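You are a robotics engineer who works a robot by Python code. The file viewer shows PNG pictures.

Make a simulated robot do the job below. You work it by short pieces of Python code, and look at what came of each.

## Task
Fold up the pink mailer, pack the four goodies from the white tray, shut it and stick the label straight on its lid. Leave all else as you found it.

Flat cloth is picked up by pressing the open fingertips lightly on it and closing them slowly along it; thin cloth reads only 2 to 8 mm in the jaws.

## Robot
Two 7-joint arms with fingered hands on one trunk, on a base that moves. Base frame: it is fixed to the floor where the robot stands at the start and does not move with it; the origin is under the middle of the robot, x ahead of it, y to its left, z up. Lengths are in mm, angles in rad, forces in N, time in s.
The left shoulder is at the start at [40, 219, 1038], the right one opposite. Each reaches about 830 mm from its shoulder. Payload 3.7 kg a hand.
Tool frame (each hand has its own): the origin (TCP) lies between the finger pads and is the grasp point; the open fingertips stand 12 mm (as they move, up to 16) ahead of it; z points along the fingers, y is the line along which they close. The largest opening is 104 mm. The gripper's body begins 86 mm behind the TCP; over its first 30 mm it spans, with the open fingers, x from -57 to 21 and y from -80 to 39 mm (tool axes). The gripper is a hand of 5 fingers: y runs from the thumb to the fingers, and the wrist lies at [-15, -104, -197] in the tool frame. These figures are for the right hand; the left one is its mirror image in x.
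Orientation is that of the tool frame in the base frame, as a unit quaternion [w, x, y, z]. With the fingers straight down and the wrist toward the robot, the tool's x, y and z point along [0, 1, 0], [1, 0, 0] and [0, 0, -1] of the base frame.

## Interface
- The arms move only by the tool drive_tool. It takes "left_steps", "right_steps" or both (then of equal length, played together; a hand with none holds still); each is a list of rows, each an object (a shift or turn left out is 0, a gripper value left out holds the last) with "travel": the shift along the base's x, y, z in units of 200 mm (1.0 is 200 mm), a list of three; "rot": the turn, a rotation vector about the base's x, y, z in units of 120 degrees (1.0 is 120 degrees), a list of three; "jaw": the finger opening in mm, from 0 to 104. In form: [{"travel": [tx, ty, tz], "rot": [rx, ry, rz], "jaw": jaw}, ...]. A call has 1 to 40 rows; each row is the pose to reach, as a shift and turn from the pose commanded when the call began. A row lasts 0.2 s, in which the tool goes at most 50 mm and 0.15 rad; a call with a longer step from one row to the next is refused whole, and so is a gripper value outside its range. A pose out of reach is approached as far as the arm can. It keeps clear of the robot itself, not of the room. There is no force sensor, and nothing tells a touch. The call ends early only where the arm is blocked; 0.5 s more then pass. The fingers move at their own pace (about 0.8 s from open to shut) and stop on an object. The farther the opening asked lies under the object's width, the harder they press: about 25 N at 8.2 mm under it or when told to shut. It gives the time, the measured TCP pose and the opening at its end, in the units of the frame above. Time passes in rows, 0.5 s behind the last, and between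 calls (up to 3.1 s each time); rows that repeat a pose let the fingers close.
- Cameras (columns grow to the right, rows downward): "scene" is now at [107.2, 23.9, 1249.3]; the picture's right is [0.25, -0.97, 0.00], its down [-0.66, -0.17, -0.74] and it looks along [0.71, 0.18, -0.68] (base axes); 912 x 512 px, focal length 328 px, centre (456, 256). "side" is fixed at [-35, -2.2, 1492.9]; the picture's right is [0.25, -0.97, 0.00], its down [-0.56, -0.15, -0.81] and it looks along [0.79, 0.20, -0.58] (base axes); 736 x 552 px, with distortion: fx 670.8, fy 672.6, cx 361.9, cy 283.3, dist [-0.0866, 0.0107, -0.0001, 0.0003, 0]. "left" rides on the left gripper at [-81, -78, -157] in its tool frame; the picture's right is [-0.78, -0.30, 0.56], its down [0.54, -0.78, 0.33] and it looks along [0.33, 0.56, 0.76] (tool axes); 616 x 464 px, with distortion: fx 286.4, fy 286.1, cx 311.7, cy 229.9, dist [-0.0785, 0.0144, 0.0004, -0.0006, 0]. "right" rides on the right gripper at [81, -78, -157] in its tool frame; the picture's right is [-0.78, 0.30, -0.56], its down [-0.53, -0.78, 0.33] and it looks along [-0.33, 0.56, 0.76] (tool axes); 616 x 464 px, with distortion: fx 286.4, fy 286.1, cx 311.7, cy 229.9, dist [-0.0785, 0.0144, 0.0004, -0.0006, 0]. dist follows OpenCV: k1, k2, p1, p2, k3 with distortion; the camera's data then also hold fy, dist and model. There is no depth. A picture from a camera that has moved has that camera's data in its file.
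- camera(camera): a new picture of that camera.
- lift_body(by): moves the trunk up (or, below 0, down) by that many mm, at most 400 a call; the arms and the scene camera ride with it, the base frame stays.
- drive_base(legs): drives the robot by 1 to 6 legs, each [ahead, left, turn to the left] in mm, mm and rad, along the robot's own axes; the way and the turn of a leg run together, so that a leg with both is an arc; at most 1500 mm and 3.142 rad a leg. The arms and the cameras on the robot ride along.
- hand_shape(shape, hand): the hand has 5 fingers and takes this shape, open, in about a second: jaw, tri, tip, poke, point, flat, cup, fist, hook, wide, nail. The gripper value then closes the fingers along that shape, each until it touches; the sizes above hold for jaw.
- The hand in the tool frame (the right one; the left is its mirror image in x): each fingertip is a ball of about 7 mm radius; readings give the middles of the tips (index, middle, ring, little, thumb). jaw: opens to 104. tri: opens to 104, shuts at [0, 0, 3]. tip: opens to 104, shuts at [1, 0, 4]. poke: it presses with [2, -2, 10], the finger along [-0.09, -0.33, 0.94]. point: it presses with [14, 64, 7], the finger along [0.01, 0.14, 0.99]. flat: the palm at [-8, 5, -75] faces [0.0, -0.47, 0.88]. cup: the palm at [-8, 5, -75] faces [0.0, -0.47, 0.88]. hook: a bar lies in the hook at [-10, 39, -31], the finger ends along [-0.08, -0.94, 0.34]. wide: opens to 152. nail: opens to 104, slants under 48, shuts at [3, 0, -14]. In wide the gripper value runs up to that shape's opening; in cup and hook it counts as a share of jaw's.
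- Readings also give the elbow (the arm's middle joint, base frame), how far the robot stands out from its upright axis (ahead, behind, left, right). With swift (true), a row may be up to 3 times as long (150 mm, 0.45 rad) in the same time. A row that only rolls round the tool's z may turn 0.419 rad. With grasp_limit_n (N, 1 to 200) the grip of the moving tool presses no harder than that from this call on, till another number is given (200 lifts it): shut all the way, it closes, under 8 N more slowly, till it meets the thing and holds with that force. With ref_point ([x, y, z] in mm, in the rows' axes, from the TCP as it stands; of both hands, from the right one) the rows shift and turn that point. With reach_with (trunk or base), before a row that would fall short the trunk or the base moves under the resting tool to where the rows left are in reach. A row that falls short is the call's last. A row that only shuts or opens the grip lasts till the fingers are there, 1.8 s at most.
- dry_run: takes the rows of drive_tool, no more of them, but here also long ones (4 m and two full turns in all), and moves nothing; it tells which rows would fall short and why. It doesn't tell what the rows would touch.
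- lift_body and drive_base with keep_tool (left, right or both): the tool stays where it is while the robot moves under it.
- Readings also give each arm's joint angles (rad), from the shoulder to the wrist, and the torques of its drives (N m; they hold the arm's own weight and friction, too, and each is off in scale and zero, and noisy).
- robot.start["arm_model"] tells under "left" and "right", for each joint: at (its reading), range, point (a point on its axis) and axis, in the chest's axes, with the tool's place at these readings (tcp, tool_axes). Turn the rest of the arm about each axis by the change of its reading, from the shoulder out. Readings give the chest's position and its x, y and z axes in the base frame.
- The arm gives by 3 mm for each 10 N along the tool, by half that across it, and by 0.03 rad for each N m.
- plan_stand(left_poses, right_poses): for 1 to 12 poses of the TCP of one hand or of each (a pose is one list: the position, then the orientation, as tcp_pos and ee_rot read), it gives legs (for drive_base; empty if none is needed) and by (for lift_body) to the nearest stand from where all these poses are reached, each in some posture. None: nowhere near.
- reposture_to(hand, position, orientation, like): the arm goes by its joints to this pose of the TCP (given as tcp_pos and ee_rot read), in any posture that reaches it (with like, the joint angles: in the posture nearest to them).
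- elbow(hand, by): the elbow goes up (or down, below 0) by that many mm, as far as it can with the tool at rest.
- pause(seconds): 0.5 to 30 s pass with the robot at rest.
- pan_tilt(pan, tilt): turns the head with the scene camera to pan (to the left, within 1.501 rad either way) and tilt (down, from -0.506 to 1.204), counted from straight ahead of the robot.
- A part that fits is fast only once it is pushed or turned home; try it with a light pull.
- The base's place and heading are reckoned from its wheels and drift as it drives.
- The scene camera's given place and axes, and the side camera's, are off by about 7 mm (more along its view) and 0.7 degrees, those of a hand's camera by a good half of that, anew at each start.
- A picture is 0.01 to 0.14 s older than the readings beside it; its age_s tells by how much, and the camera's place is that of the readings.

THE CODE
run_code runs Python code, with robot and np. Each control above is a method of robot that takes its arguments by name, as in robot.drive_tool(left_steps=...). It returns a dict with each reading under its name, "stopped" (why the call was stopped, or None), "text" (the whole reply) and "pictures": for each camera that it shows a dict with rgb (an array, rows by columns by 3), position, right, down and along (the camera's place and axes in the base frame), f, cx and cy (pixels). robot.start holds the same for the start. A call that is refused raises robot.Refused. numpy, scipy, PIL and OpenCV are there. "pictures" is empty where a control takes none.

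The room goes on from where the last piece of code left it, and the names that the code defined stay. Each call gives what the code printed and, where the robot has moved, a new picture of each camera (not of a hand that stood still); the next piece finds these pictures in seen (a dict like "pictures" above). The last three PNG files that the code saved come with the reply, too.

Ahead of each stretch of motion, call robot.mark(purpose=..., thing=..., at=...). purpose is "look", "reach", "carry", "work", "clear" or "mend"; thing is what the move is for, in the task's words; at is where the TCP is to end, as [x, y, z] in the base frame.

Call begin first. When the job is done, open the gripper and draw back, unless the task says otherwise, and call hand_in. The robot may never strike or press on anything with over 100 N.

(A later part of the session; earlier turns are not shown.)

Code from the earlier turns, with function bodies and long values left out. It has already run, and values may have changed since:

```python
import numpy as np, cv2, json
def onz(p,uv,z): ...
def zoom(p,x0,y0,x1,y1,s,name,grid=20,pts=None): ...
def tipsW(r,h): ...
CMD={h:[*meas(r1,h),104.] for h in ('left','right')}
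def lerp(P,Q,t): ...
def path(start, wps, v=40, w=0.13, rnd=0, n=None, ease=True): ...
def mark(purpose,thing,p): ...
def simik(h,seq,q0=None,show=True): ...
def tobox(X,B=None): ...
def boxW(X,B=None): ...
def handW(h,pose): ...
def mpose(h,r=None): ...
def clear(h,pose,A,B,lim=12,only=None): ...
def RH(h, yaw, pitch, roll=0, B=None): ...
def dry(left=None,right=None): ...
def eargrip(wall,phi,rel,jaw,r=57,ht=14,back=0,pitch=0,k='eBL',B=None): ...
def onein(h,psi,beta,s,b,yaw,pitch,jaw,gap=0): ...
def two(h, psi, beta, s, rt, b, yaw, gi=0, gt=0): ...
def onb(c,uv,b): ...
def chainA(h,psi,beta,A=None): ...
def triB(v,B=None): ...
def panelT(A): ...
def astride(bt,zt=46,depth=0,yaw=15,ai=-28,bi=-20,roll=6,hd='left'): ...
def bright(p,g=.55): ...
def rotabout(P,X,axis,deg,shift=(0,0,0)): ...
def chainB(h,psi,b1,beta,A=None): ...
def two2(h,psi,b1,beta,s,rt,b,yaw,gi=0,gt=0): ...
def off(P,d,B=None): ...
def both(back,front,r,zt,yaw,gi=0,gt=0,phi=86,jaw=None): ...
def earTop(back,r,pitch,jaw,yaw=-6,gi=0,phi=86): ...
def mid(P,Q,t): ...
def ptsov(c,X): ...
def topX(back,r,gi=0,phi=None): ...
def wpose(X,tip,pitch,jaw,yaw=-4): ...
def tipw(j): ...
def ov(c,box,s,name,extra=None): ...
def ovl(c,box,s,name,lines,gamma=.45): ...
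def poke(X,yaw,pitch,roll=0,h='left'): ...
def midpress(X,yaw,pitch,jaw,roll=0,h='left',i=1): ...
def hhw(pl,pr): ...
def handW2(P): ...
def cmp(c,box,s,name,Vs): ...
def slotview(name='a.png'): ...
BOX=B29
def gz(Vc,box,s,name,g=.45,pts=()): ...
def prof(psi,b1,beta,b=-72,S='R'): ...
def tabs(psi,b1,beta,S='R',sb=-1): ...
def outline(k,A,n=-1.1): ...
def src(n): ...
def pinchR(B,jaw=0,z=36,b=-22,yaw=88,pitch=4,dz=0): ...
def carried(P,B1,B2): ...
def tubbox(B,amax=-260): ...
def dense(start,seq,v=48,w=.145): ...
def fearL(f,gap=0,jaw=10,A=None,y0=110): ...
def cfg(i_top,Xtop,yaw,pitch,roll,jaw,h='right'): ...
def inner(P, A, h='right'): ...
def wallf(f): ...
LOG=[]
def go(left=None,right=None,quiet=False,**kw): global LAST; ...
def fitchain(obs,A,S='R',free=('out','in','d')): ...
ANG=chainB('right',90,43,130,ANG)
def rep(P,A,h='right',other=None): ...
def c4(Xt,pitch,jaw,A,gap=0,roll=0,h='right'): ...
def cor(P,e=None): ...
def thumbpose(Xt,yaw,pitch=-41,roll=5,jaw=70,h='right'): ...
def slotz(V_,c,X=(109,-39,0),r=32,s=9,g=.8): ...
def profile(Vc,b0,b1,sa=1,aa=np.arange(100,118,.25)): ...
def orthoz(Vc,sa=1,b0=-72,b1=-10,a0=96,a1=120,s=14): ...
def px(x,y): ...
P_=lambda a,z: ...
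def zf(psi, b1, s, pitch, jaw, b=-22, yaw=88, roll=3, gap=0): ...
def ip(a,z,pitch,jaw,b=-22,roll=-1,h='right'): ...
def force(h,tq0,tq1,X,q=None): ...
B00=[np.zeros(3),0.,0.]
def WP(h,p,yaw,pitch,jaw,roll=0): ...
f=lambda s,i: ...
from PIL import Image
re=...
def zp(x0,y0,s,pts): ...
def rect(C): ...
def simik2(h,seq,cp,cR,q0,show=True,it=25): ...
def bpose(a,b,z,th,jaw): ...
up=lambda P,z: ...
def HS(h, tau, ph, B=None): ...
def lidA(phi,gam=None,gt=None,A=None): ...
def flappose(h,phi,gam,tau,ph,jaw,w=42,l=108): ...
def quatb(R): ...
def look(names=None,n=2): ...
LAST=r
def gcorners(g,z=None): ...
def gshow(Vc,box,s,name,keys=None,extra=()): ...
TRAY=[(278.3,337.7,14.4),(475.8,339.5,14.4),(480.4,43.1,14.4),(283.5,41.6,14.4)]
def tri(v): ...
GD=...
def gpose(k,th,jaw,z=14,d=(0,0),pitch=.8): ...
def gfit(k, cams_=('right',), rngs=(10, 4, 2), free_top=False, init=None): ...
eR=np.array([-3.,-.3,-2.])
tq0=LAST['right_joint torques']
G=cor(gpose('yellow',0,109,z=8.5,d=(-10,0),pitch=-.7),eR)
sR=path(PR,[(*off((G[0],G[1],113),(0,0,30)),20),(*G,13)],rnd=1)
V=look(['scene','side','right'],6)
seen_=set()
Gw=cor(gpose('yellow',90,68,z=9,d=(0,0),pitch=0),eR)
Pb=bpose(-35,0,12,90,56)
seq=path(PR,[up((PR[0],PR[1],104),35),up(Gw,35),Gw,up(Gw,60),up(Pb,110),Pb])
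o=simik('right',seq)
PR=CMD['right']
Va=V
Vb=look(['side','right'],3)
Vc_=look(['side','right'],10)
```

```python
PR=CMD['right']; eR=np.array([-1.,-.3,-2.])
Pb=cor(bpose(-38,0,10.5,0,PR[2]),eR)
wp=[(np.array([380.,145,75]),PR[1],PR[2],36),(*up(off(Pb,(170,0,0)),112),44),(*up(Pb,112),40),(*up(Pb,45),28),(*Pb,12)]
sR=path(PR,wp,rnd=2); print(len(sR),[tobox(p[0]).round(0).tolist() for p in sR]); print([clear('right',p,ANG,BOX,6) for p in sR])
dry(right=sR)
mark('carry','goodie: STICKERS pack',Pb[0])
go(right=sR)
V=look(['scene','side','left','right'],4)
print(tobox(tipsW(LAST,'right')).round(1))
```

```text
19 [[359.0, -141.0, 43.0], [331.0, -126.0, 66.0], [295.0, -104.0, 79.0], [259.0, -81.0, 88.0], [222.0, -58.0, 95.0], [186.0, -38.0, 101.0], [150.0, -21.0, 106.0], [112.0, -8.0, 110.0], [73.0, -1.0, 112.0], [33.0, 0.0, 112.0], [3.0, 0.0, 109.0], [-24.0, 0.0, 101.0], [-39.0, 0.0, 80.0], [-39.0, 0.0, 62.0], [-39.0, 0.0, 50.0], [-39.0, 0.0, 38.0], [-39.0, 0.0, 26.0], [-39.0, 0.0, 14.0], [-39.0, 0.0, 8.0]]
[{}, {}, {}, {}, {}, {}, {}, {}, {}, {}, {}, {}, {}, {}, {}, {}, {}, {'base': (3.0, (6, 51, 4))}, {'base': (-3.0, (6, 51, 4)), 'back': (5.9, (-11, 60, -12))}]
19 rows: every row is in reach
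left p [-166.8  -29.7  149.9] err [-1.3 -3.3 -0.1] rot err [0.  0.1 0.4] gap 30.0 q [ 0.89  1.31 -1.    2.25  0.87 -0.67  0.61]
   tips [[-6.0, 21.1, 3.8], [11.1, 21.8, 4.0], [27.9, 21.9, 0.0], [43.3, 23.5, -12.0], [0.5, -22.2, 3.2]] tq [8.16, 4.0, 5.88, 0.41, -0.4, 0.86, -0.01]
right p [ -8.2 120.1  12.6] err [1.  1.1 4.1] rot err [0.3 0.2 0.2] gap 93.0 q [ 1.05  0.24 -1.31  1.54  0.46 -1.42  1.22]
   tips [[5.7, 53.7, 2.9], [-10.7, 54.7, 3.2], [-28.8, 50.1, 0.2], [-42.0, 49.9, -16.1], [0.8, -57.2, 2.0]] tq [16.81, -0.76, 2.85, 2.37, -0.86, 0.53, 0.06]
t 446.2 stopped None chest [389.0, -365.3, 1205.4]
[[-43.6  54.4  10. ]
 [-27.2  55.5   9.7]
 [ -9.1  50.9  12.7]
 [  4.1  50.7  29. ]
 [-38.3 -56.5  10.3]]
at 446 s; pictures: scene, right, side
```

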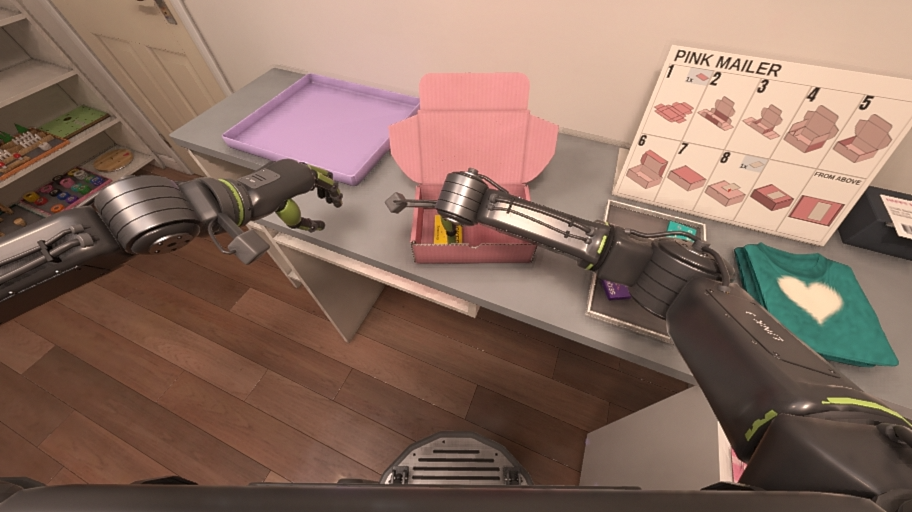

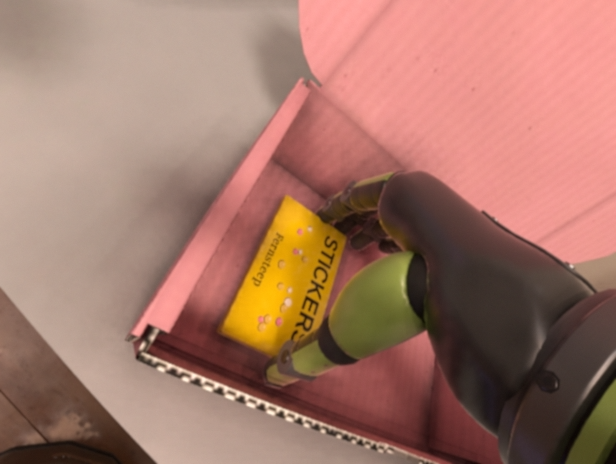

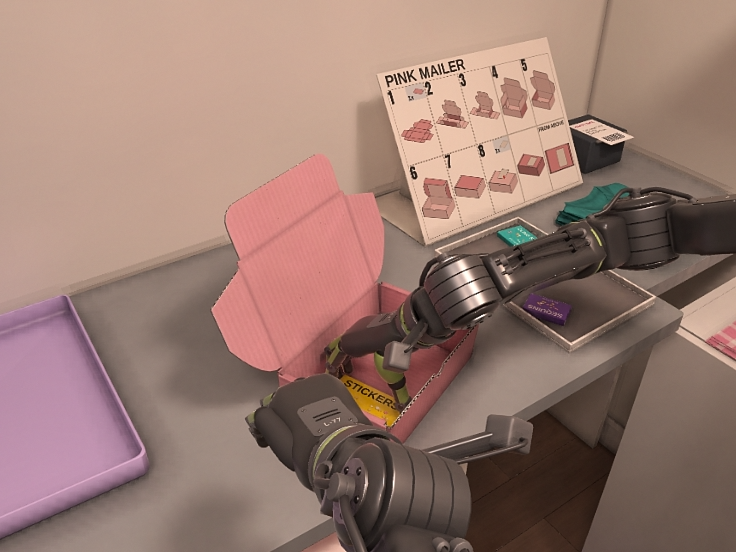

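```python
PR=CMD['right']; eR=np.array([-2.,-.5,-2.])
O=off((PR[0],PR[1],106),(0,0,2))
H=cor(gpose('teal',90,66,z=38,d=(14,4),pitch=-.7),eR)
wp=[(*off(O,(0,0,30)),22),(*off(O,(4,0,98)),38),(np.array([190.,215,112]),lerp(O,H,.55)[1],85,45),(*up(off(H,(-30,-5,0),B00),85),42),(*H,22)]
sR=[O]+path(O,wp,rnd=2); print(len(sR),[clear('right',p,ANG,BOX,6) for p in sR]); dry(right=sR)
mark('reach','goodie: CLEAR STAMPS pack',H[0])
go(right=sR,grasp_limit_n=200)
V=look(['scene','side','right'],8)
print(tipsW(LAST,'right').round(1))
g=gfit('teal',rngs=(6,3,2))
gshow(V['right'],(180,130,440,430),4,'a.png',extra=list(tipsW(LAST,'right'))+TRAY);
```

```text
19 [{'base': (-1.0, (6, 59, 4)), 'back': (1.3, (-11, 65, -13))}, {'back': (2.1, (-11, 65, -13))}, {'back': (3.2, (-11, 66, -14)), 'lid': (3.2, (-11, 66, -14))}, {}, {}, {}, {}, {}, {}, {}, {}, {}, {}, {}, {}, {}, {}, {}, {}]
19 rows: every row is in reach
left p [-165.   -29.5  150.7] err [ 0.5 -3.2  0.7] rot err [0.  0.2 0.4] gap 30.0 q [ 0.89  1.31 -1.    2.25  0.87 -0.67  0.61]
   tips [[-6.0, 21.1, 3.8], [11.1, 21.8, 4.0], [27.9, 21.9, 0.0], [43.3, 23.5, -12.0], [0.5, -22.2, 3.2]] tq [7.82, 4.84, 6.01, 0.75, -0.46, 0.85, 0.05]
right p [423.9 269.7  37.5] err [2.7 2.3 1.5] rot err [-0.2  0.2  0.2] gap 64.3 q [ 0.96  1.04 -0.89  1.    1.86 -1.32 -1.29]
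   tips [[6.0, 39.8, 3.1], [-10.8, 39.7, 4.1], [-26.8, 41.6, 0.2], [-43.1, 43.0, -12.6], [0.4, -41.0, 3.9]] tq [15.0, 7.79, 3.1, 2.0, 0.93, 0.56, 0.08]
t 450.4 stopped None chest [391.3, -366.4, 1205.2]
[[383.7 268.8  34. ]
 [385.9 285.4  33. ]
 [386.  301.6  36.8]
 [386.6 318.   49.5]
 [464.6 264.1  34. ]]
teal [427.4 281.3  -7.2] {'right': [0, 0, 9, 9]} rms 0.03
at 450 s; pictures: scene, right, side, a.png
```

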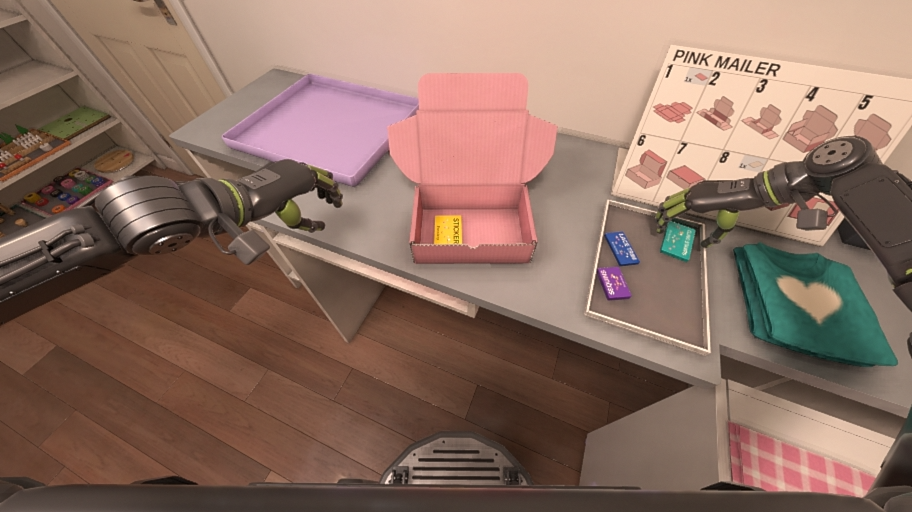

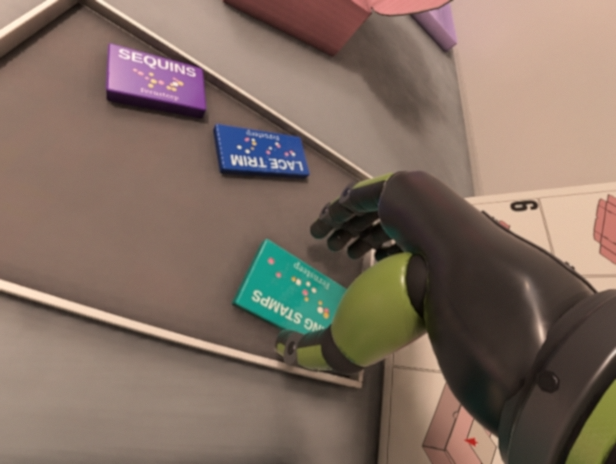

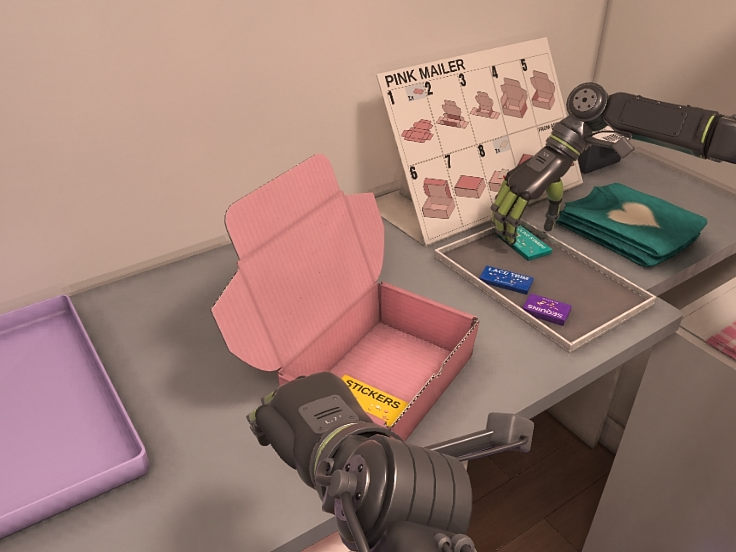

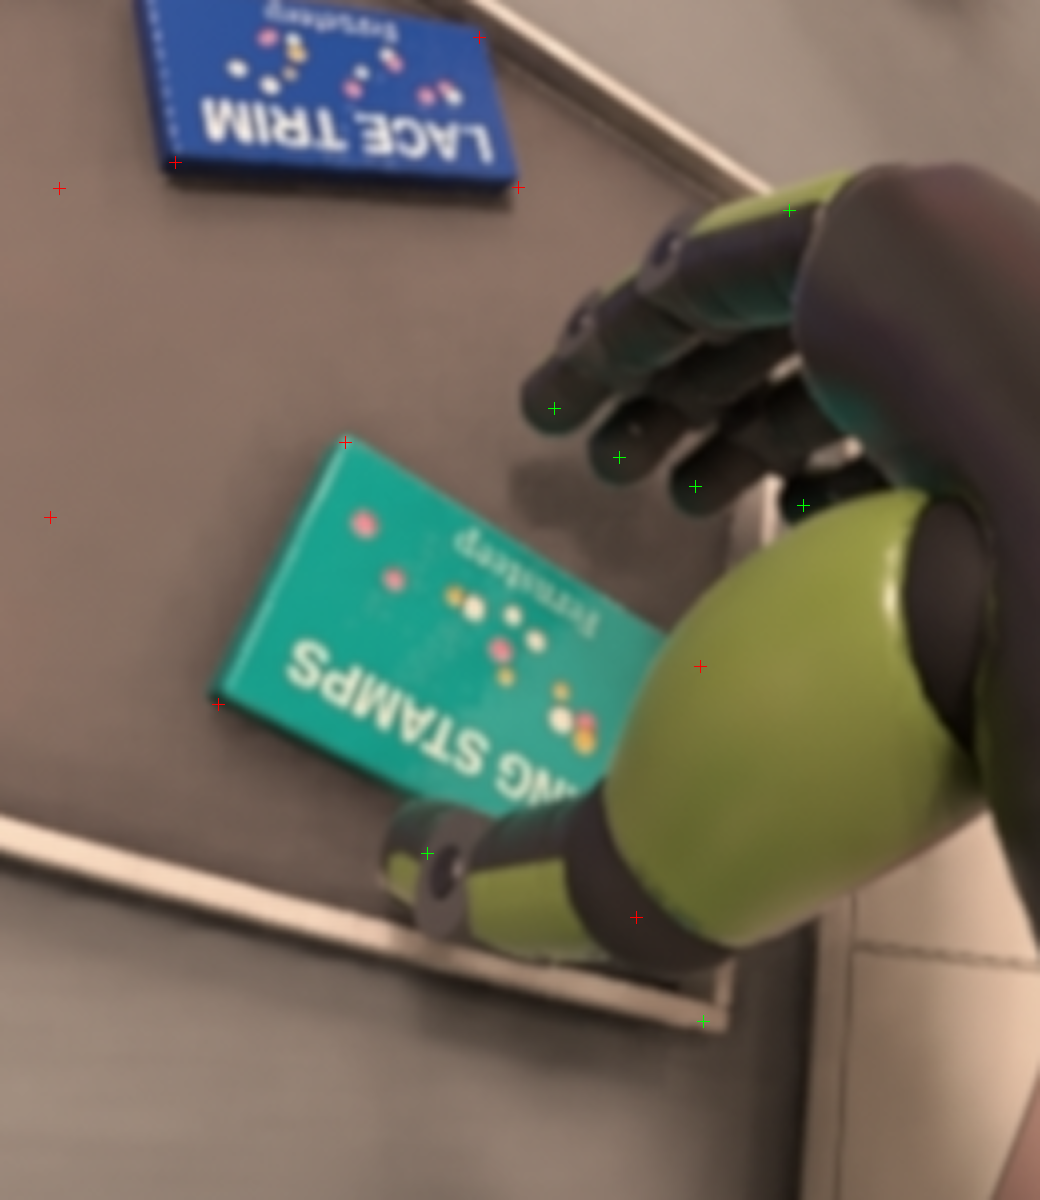

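```python
for nm,z,pp in (('teal right',12,[(222,693),(400,778),(490,812)]),('teal left',12,[(345,435),(660,628)]),('rim in',16,[(0,815),(350,910),(715,1008)]),('rim out',16,[(0,850),(350,945),(725,1030)])):
    print(nm,[onz(V['right'],p,z).ravel()[:2].round(1).tolist() for p in zp(180,130,4,pp)])
print(V['right']['position'])
def carddist(h,P):
    C,Rr,_=handW(h,P); n=np.array([0,-264.,146.]); n/=np.linalg.norm(n); d=(C-[0,375,2])@n-Rr; d[(C[:,0]<270)|(C[:,0]>730)]=999; return round(d.min())
print(carddist('right',mpose('right')),carddist('right',up(mpose('right'),12)))
```

```text
teal right [[447.4, 233.0], [450.7, 267.4], [451.2, 286.2]]
teal left [[396.0, 239.4], [404.9, 317.1]]
rim in [[474.6, 207.2], [473.5, 262.6], [473.2, 340.4]]
rim out [[478.9, 209.0], [478.4, 264.1], [476.5, 343.5]]
[489.37595935 179.22232554 193.03260287]
66 54
at 450 s; pictures: none, as the robot has not moved
```

```python
PR=CMD['right']
G=(PR[0]+[-2.6,-.5,0],PR[1],PR[2]); G=up(G,7)
mark('reach','goodie: CLEAR STAMPS pack',G[0])
Gc=(G[0]+[1,0,0],G[1],43)
go(right=[up(G,27),up(G,15),G,Gc,Gc],grasp_limit_n=12,quiet=True)
T=tipsW(LAST,'right'); gap=LAST['right_finger_gap']; print(gap,T.round(1),mpose('right')[0].round(1))
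def lift_ok(lo):
    P=CMD['right']; go(right=[(P[0]+[0,0,7],P[1],P[2]),(P[0]+[-1,0,15],P[1],P[2]),(P[0]+[-6,-1,28],P[1],P[2])],quiet=True)
    T=np.array(LAST['right_fingertips']); sp=(T[0,1]+T[1,1])/2-T[4,1]-14.3; print('after lift gap',LAST['right_finger_gap'],'span',round(sp,1)); return sp>lo
if 46<gap<56 and T[[0,1,4],2].max()<11.8:
    Pb=cor(bpose(36,-12,11,90,43),np.array([-1.,-.3,-1.]))
    Pb=(Pb[0],RH('right',90,-.7,0),43)
    mark('carry','goodie: CLEAR STAMPS pack',Pb[0])
    if lift_ok(46):
        P=CMD['right']
        wp=[(np.array([385.,250,78]),lerp(P,Pb,.1)[1],43,36),(*up(off(Pb,(150,0,0)),112),44),(*up(Pb,112),40),(*up(Pb,45),28),(*Pb,12)]
        sR=path(P,wp,rnd=2); print([clear('right',p,ANG,BOX,8) for p in sR]); o=simik('right',sR)
V=look(['scene','side','right'],4)
```

```text
49.3 [[386.9 266.7  10. ]
 [388.9 283.7  10.3]
 [391.5 299.2  13.6]
 [395.  315.7  26.4]
 [450.1 264.1   9.9]] [420.3 268.5  14. ]
after lift gap 46.5 span 47.6
[{}, {}, {}, {}, {}, {}, {}, {}, {}, {}, {}, {}, {}, {}, {}, {}, {'base': (3.8, (6, 29, 4))}, {'base': (-1.9, (6, 29, 4))}]
right max err 0.0 0.000 min margin 0.56 at row 5 [ 1.17  0.8  -1.    1.3   1.79 -1.45 -1.09] end [ 1.09  0.43 -1.15  1.2   1.61 -1.21 -0.99]
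at 453 s; pictures: scene, right, side
```

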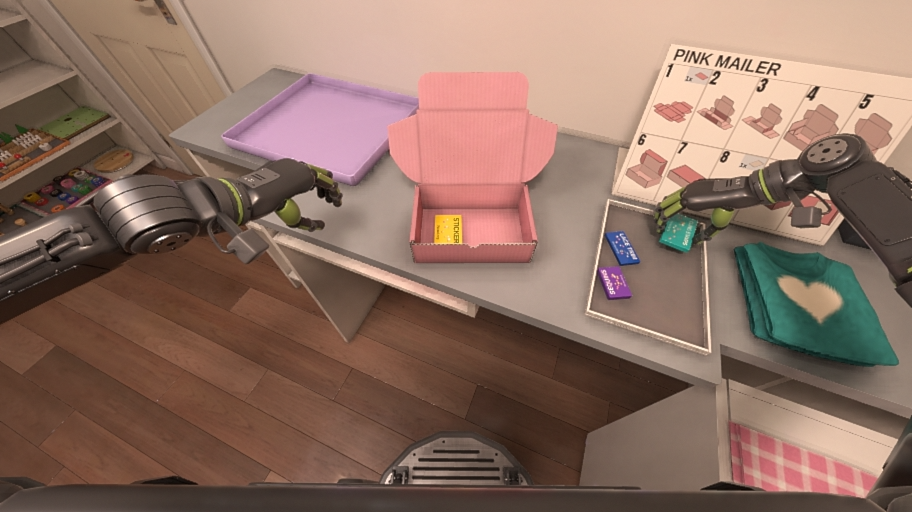

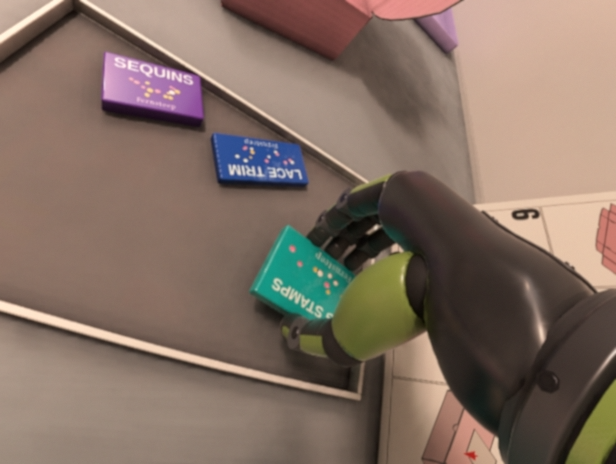

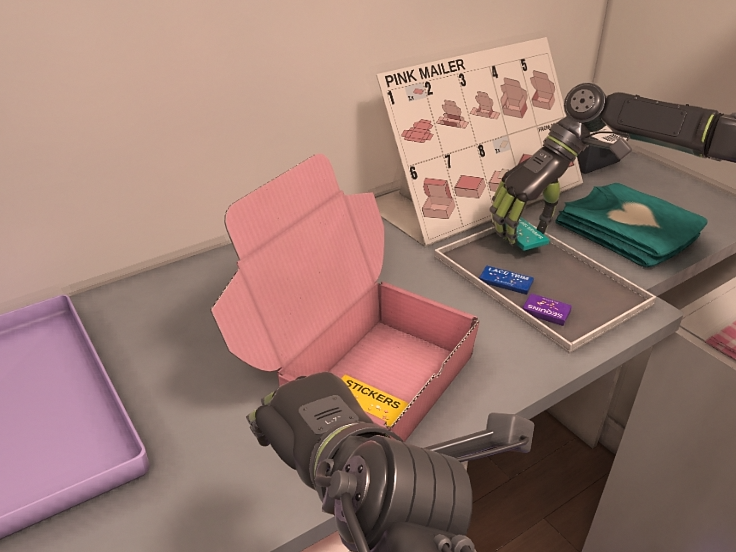

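```python
print(LAST['right_fingertips'])
dry(right=sR)
go(right=sR)
V=look(['scene','side','left','right'],4)
print(tobox(tipsW(LAST,'right')).round(1))
```

```text
[[6.6, 31.9, 4.5], [-10.6, 31.7, 3.9], [-27.5, 31.3, 0.1], [-42.6, 27.7, -12.3], [0.4, -30.1, 4.1]]
18 rows: every row is in reach
left p [-167.7  -28.5  149.8] err [-2.1 -2.2 -0.2] rot err [-0.1  0.1  0.4] gap 30.0 q [ 0.89  1.31 -1.    2.25  0.87 -0.66  0.61]
   tips [[-6.0, 21.1, 3.8], [11.1, 21.8, 4.0], [27.9, 21.9, 0.0], [43.3, 23.5, -12.0], [0.5, -22.2, 3.2]] tq [7.91, 4.31, 6.0, 0.97, -0.41, 0.82, 0.01]
right p [ 65.9 136.3  12.3] err [ 2.2 -0.4  2.3] rot err [ 0.1 -0.   0.1] gap 47.4 q [ 1.08  0.44 -1.13  1.22  1.61 -1.23 -1.  ]
   tips [[6.6, 31.9, 4.5], [-10.6, 31.7, 3.9], [-27.5, 31.3, 0.1], [-42.6, 27.7, -12.3], [0.4, -30.1, 4.1]] tq [18.62, 0.99, 3.38, 2.47, 0.85, 0.67, 0.08]
t 457.5 stopped None chest [389.5, -365.1, 1205.6]
[[  5.1 -19.8   7.4]
 [  5.2  -2.6   8. ]
 [  5.5  14.3  11.8]
 [  8.9  29.4  24.3]
 [ 67.  -13.4   8.6]]
at 458 s; pictures: scene, right, side
```

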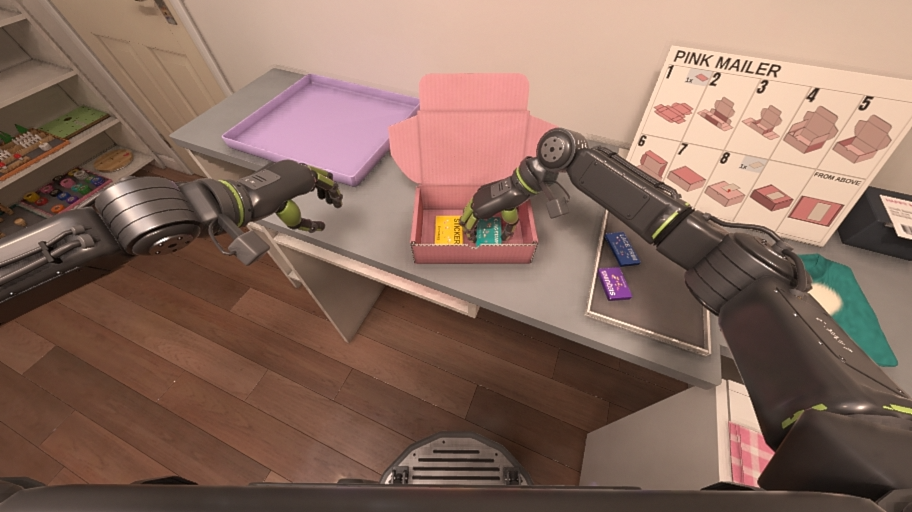

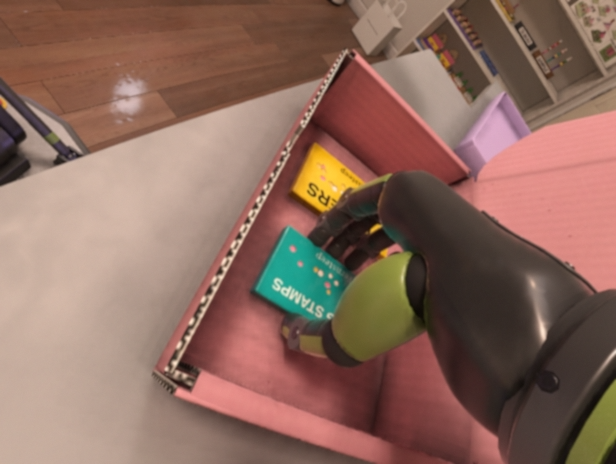

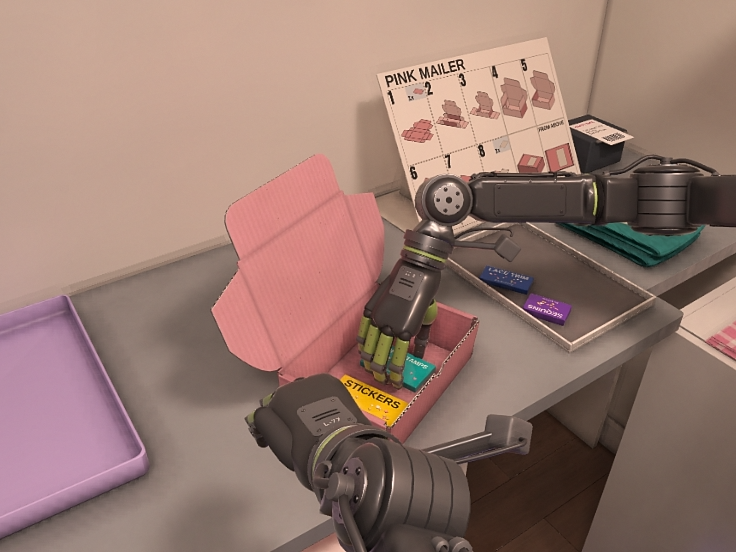

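```python
PR=CMD['right']; eR=np.array([-2.5,-.5,-2.])
O=off((PR[0],PR[1],62),(0,0,1.5))
H=cor(gpose('blue',0,90,z=38,d=(-3,0),pitch=-.7),eR)
wp=[(*off(O,(0,0,30)),22),(*off(O,(2,0,96)),38),(np.array([200.,185,110]),lerp(O,H,.55)[1],78,45),(*up(off(H,(-18,-3,0),B00),80),42),(*H,22)]
sR=[O]+path(O,wp,rnd=2,w=.14); print(len(sR),[clear('right',p,ANG,BOX,6) for p in sR]); dry(right=sR)
mark('reach','goodie: LACE TRIM pack',H[0])
go(right=sR,grasp_limit_n=200)
V=look(['scene','side','right'],8)
print(tipsW(LAST,'right').round(1))
g=gfit('blue',rngs=(6,3,2)); g2=gfit('purple',rngs=(6,3,2))
gshow(V['right'],(120,130,440,430),4,'a.png',extra=list(tipsW(LAST,'right'))+TRAY);
```

```text
17 [{'base': (-0.5, (6, 39, 4))}, {}, {}, {}, {}, {}, {}, {}, {}, {}, {}, {}, {}, {}, {}, {}, {}]
17 rows: every row is in reach
left p [-165.9  -29.3  150.6] err [-0.4 -2.9  0.6] rot err [-0.1  0.1  0.4] gap 30.0 q [ 0.89  1.31 -1.    2.25  0.87 -0.66  0.61]
   tips [[-6.0, 21.1, 3.8], [11.1, 21.8, 4.0], [27.9, 21.9, 0.0], [43.3, 23.5, -12.0], [0.5, -22.2, 3.2]] tq [7.61, 4.94, 5.84, 0.76, -0.42, 0.92, 0.04]
right p [325.1 217.1  39.3] err [ 1.9 -0.4  3.3] rot err [-0.2  0.2  0.4] gap 89.3 q [ 0.87  1.2  -1.04  1.81  1.   -0.92  0.54]
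   tips [[5.7, 51.7, 4.3], [-10.7, 51.8, 4.0], [-28.6, 52.5, 1.0], [-42.1, 48.3, -16.0], [0.0, -53.7, 3.7]] tq [11.83, 8.13, 3.63, 1.37, -0.58, 1.04, 0.01]
t 461.4 stopped None chest [391.3, -365.5, 1206.6]
[[294.1 258.7  34.4]
 [308.2 267.1  34.6]
 [323.2 276.8  37.5]
 [337.  280.3  54.5]
 [352.3 170.7  36.3]]
blue [325.1 218.   30. ] {'right': [9, 2, 6, 9]} rms 0.28
purple [319.9 123.6  27.7] {'right': [6, 9, 9, 9]} rms 0.3
at 461 s; pictures: scene, right, side, a.png
```

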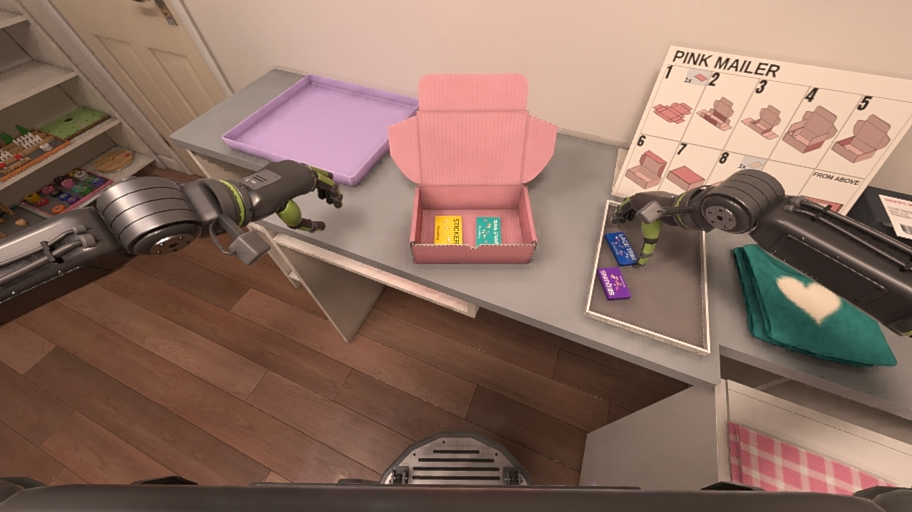

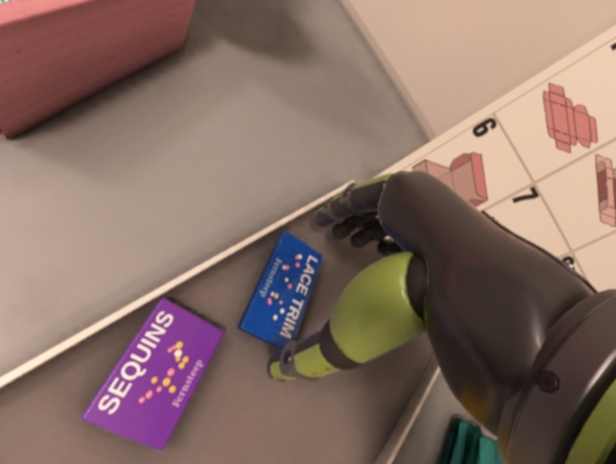

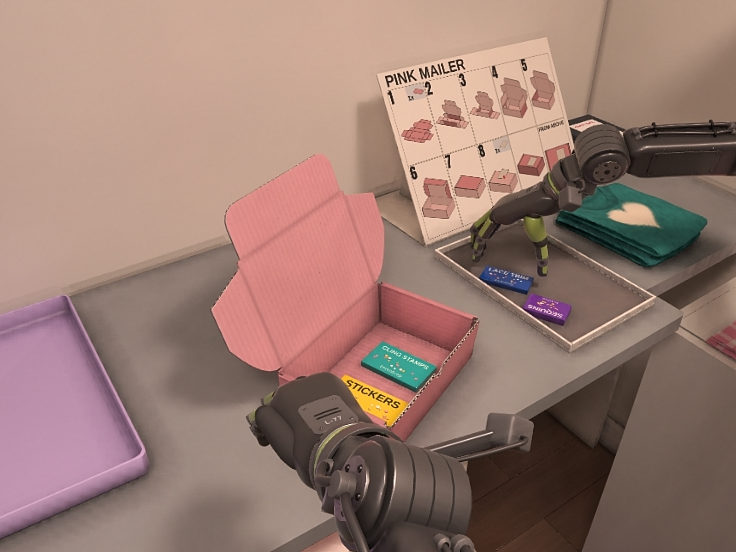

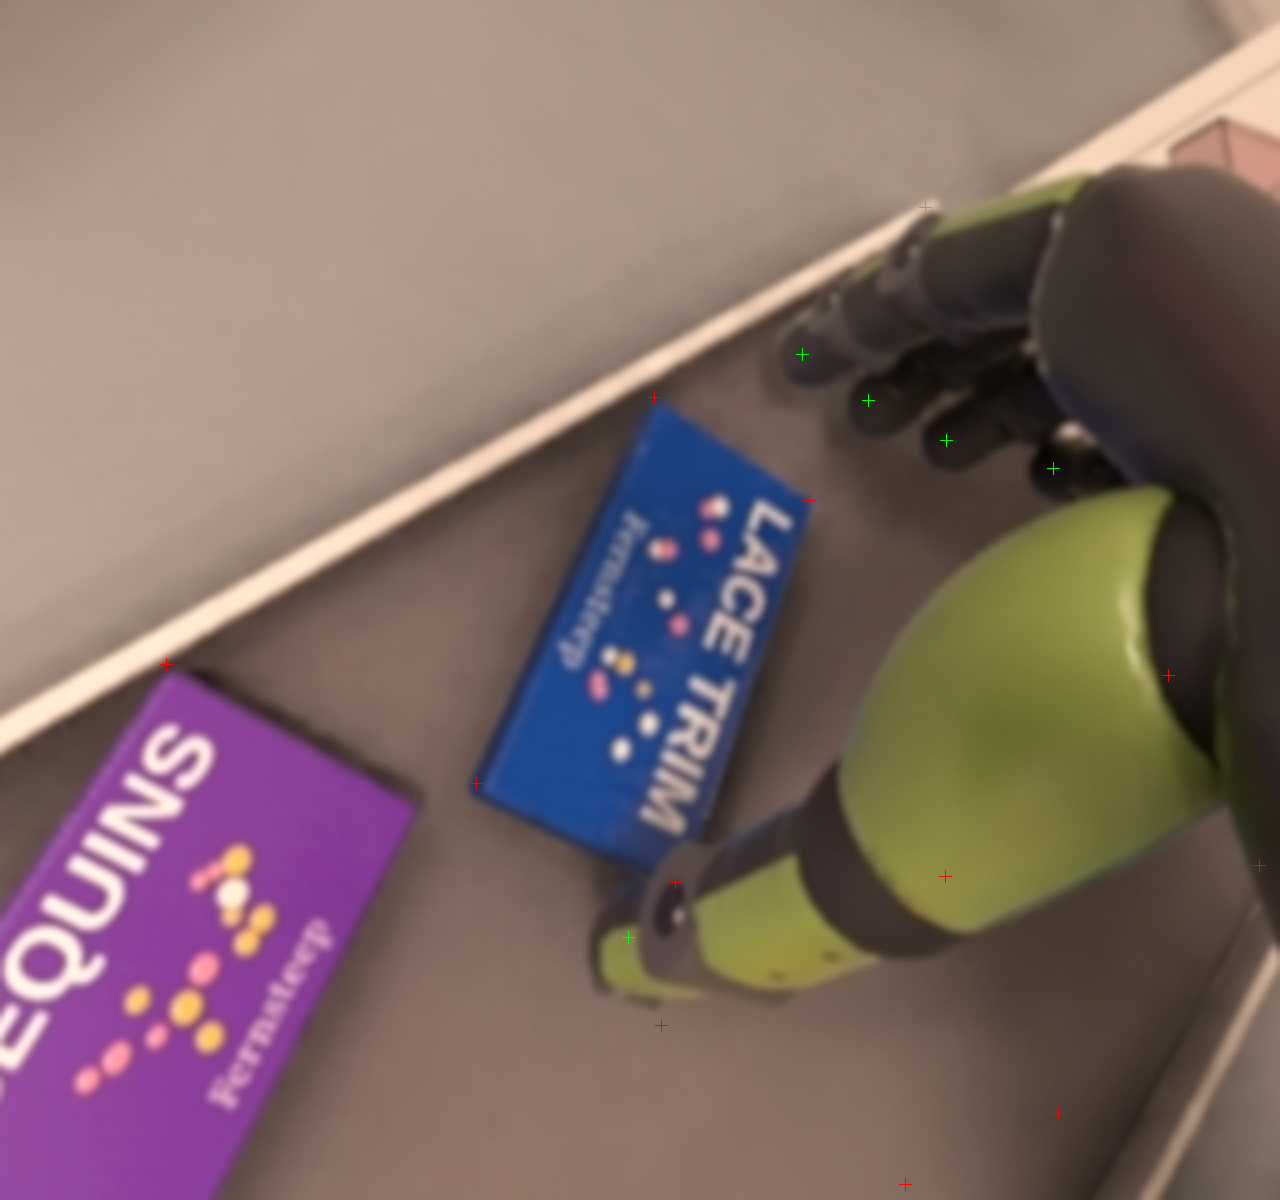

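```python
GD['purple']=g2; GD['blue']['c']=np.array([324.3,217.3])
def pack(k,name,jaw_open,jaw_shut,d,Pb,lo):
    PR=CMD['right']; G=cor(gpose(k,0,PR[2],z=8.5,d=d,pitch=-.2),np.array([-2.,0,-2.])); Gc=(G[0],G[1],jaw_shut)
    mark('reach','goodie: '+name,G[0])
    go(right=[lerp(PR,G,.4),lerp(PR,G,.78),G,Gc,Gc],grasp_limit_n=12,quiet=True)
    T=tipsW(LAST,'right'); gap=LAST['right_finger_gap']; print(gap,T.round(1),mpose('right')[0].round(1))
    if not(lo<gap<lo+12 and T[[0,1,4],2].max()<11.6): return False
    mark('carry','goodie: '+name,Pb[0])
    if not lift_ok(lo): return False
    P=CMD['right']; Pb=(Pb[0],Pb[1],jaw_shut)
    wp=[(P[0]+[-30,0,48],P[1],jaw_shut,36),(*up(off(Pb,(160-tobox(Pb[0])[0],0,0)),108),44),(*up(Pb,110),40),(*up(Pb,50),28),(*Pb,12)]
    sR=path(P,wp,rnd=2); print([(tobox(p[0]).round(0).tolist(),clear('right',p,ANG,BOX,10)) for p in sR])
    go(right=sR); print(tobox(tipsW(LAST,'right')).round(1)); return True
ok=pack('blue','LACE TRIM pack',90,69,(-3,0),cor(bpose(-45,0,20.5,0,69),np.array([-1.,-.5,-2.])),72)
V=look(['scene','side','right'],4)
```

```text
75.9 [[299.5 256.9   9. ]
 [312.1 267.3   9.5]
 [329.7 271.1  12.4]
 [342.  278.4  25.7]
 [350.5 180.1  10. ]] [326.7 220.6  12.7]
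after lift gap 74.9 span 76.0
[([293.0, -32.0, 49.0], {}), ([268.0, -24.0, 77.0], {}), ([230.0, -15.0, 92.0], {}), ([191.0, -8.0, 100.0], {}), ([153.0, -3.0, 105.0], {}), ([115.0, -1.0, 107.0], {}), ([76.0, -0.0, 109.0], {}), ([38.0, -0.0, 109.0], {}), ([9.0, -0.0, 107.0], {}), ([-17.0, -0.0, 103.0], {}), ([-41.0, -0.0, 92.0], {}), ([-46.0, -0.0, 70.0], {}), ([-46.0, -0.0, 59.0], {}), ([-46.0, -0.0, 47.0], {}), ([-46.0, -0.0, 36.0], {}), ([-46.0, -0.0, 24.0], {}), ([-46.0, -0.0, 18.0], {'base': (7.0, (6, 41, 4)), 'back': (10.0, (-11, 57, -38))})]
left p [-166.7  -28.9  149.6] err [-1.2 -2.6 -0.4] rot err [-0.1  0.1  0.4] gap 30.0 q [ 0.89  1.31 -1.    2.25  0.87 -0.67  0.61]
   tips [[-6.0, 21.1, 3.8], [11.1, 21.8, 4.0], [27.9, 21.9, 0.0], [43.3, 23.5, -12.0], [0.5, -22.2, 3.2]] tq [7.73, 4.91, 5.91, 0.53, -0.42, 0.98, 0.0]
right p [-13.2 115.8  19.8] err [ 2.5 -0.4  1.3] rot err [0.2 0.4 0.1] gap 74.8 q [ 1.07  0.23 -1.31  1.54  0.46 -1.44  1.22]
   tips [[5.7, 46.3, 3.2], [-10.6, 46.4, 4.2], [-27.4, 41.3, 0.8], [-41.9, 42.8, -11.5], [-0.3, -43.9, 2.8]] tq [17.24, -2.01, 2.79, 2.65, -0.59, 0.49, 0.1]
t 468.1 stopped None chest [388.4, -364.7, 1206.1]
[[-49.8  44.9  16.9]
 [-33.5  45.1  15.8]
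 [-16.7  40.   19.1]
 [ -2.1  41.4  31.3]
 [-43.6 -45.2  16.8]]
at 468 s; pictures: scene, right, side
```

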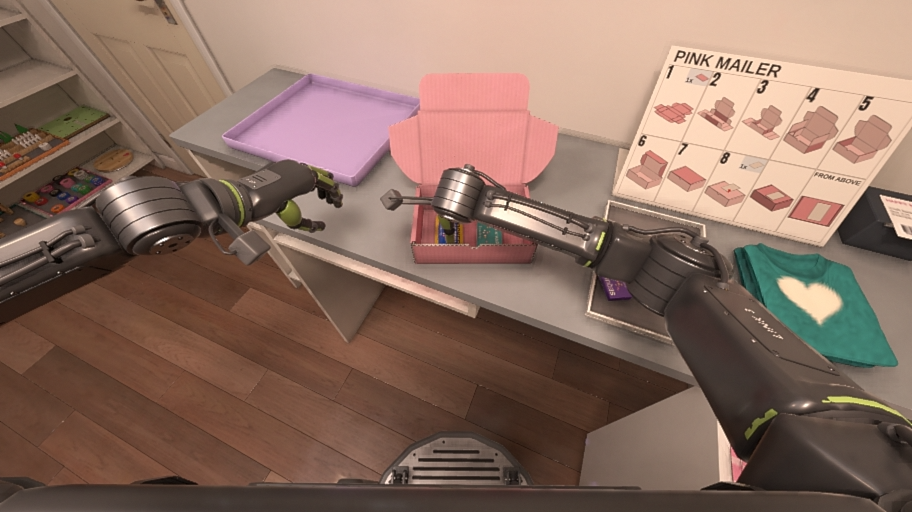

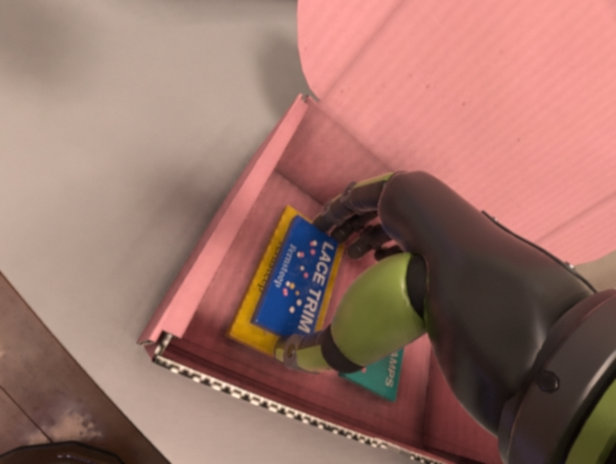

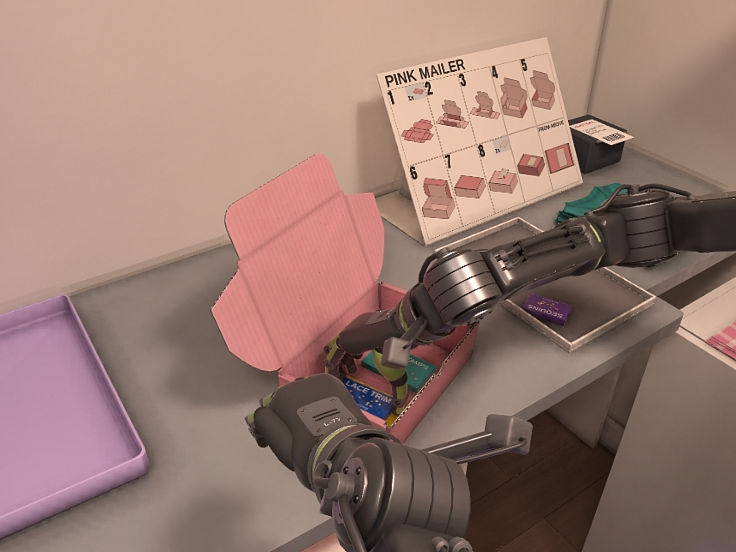

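```python
PR=CMD['right']; eR=np.array([-2.,-.3,-2.])
O=off((PR[0],PR[1],88),(0,0,2.5))
H=cor(gpose('purple',0,76,z=38,d=(-4,0),pitch=-.2),eR)
wp=[(*off(O,(0,0,28)),22),(*off(O,(6,0,86)),38),(np.array([175.,140,106]),lerp(O,H,.55)[1],80,45),(*up(off(H,(-18,2,0),B00),78),42),(*H,22)]
sR=[O]+path(O,wp,rnd=2,w=.14); print(len(sR),[clear('right',p,ANG,BOX,8) for p in sR]); dry(right=sR)
mark('reach','goodie: SEQUINS pack',H[0])
go(right=sR,grasp_limit_n=200)
V=look(['scene','side','right'],8)
print(tipsW(LAST,'right').round(1))
g2=gfit('purple',rngs=(6,3,2))
gshow(V['right'],(160,130,440,430),4,'a.png',keys=['purple'],extra=list(tipsW(LAST,'right'))+TRAY);
```

```text
15 [{'back': (7.0, (-11, 60, -12))}, {'back': (7.7, (-11, 60, -12))}, {}, {}, {}, {}, {}, {}, {}, {}, {}, {}, {}, {}, {}]
15 rows: every row is in reach
left p [-166.5  -29.2  151.5] err [-1.  -2.9  1.5] rot err [-0.1  0.1  0.4] gap 30.0 q [ 0.89  1.31 -1.    2.24  0.88 -0.67  0.61]
   tips [[-6.0, 21.1, 3.8], [11.1, 21.8, 4.0], [27.9, 21.9, 0.0], [43.3, 23.5, -12.0], [0.5, -22.2, 3.2]] tq [7.9, 4.66, 6.16, 0.9, -0.43, 0.9, 0.05]
right p [323.5 125.8  40.3] err [2.1 0.6 4.3] rot err [-0.3  0.2 -0.3] gap 77.1 q [ 0.79  1.35 -1.1   2.19  0.77 -0.98  0.92]
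   tips [[5.6, 45.5, 3.9], [-10.7, 45.9, 3.7], [-27.6, 45.9, 0.5], [-42.3, 43.6, -13.5], [0.5, -46.2, 2.6]] tq [10.09, 7.25, 3.42, 1.35, -0.8, 0.63, 0.02]
t 472.1 stopped None chest [390.7, -367.3, 1204.1]
[[297.6 163.6  36.1]
 [311.9 171.4  36.2]
 [326.9 179.2  39.3]
 [341.  184.1  53.3]
 [344.4  84.5  38. ]]
purple [322.2 126.1  27.4] {'right': [9, 1, 6, 7]} rms 0.4
at 472 s; pictures: scene, right, side, a.png
```

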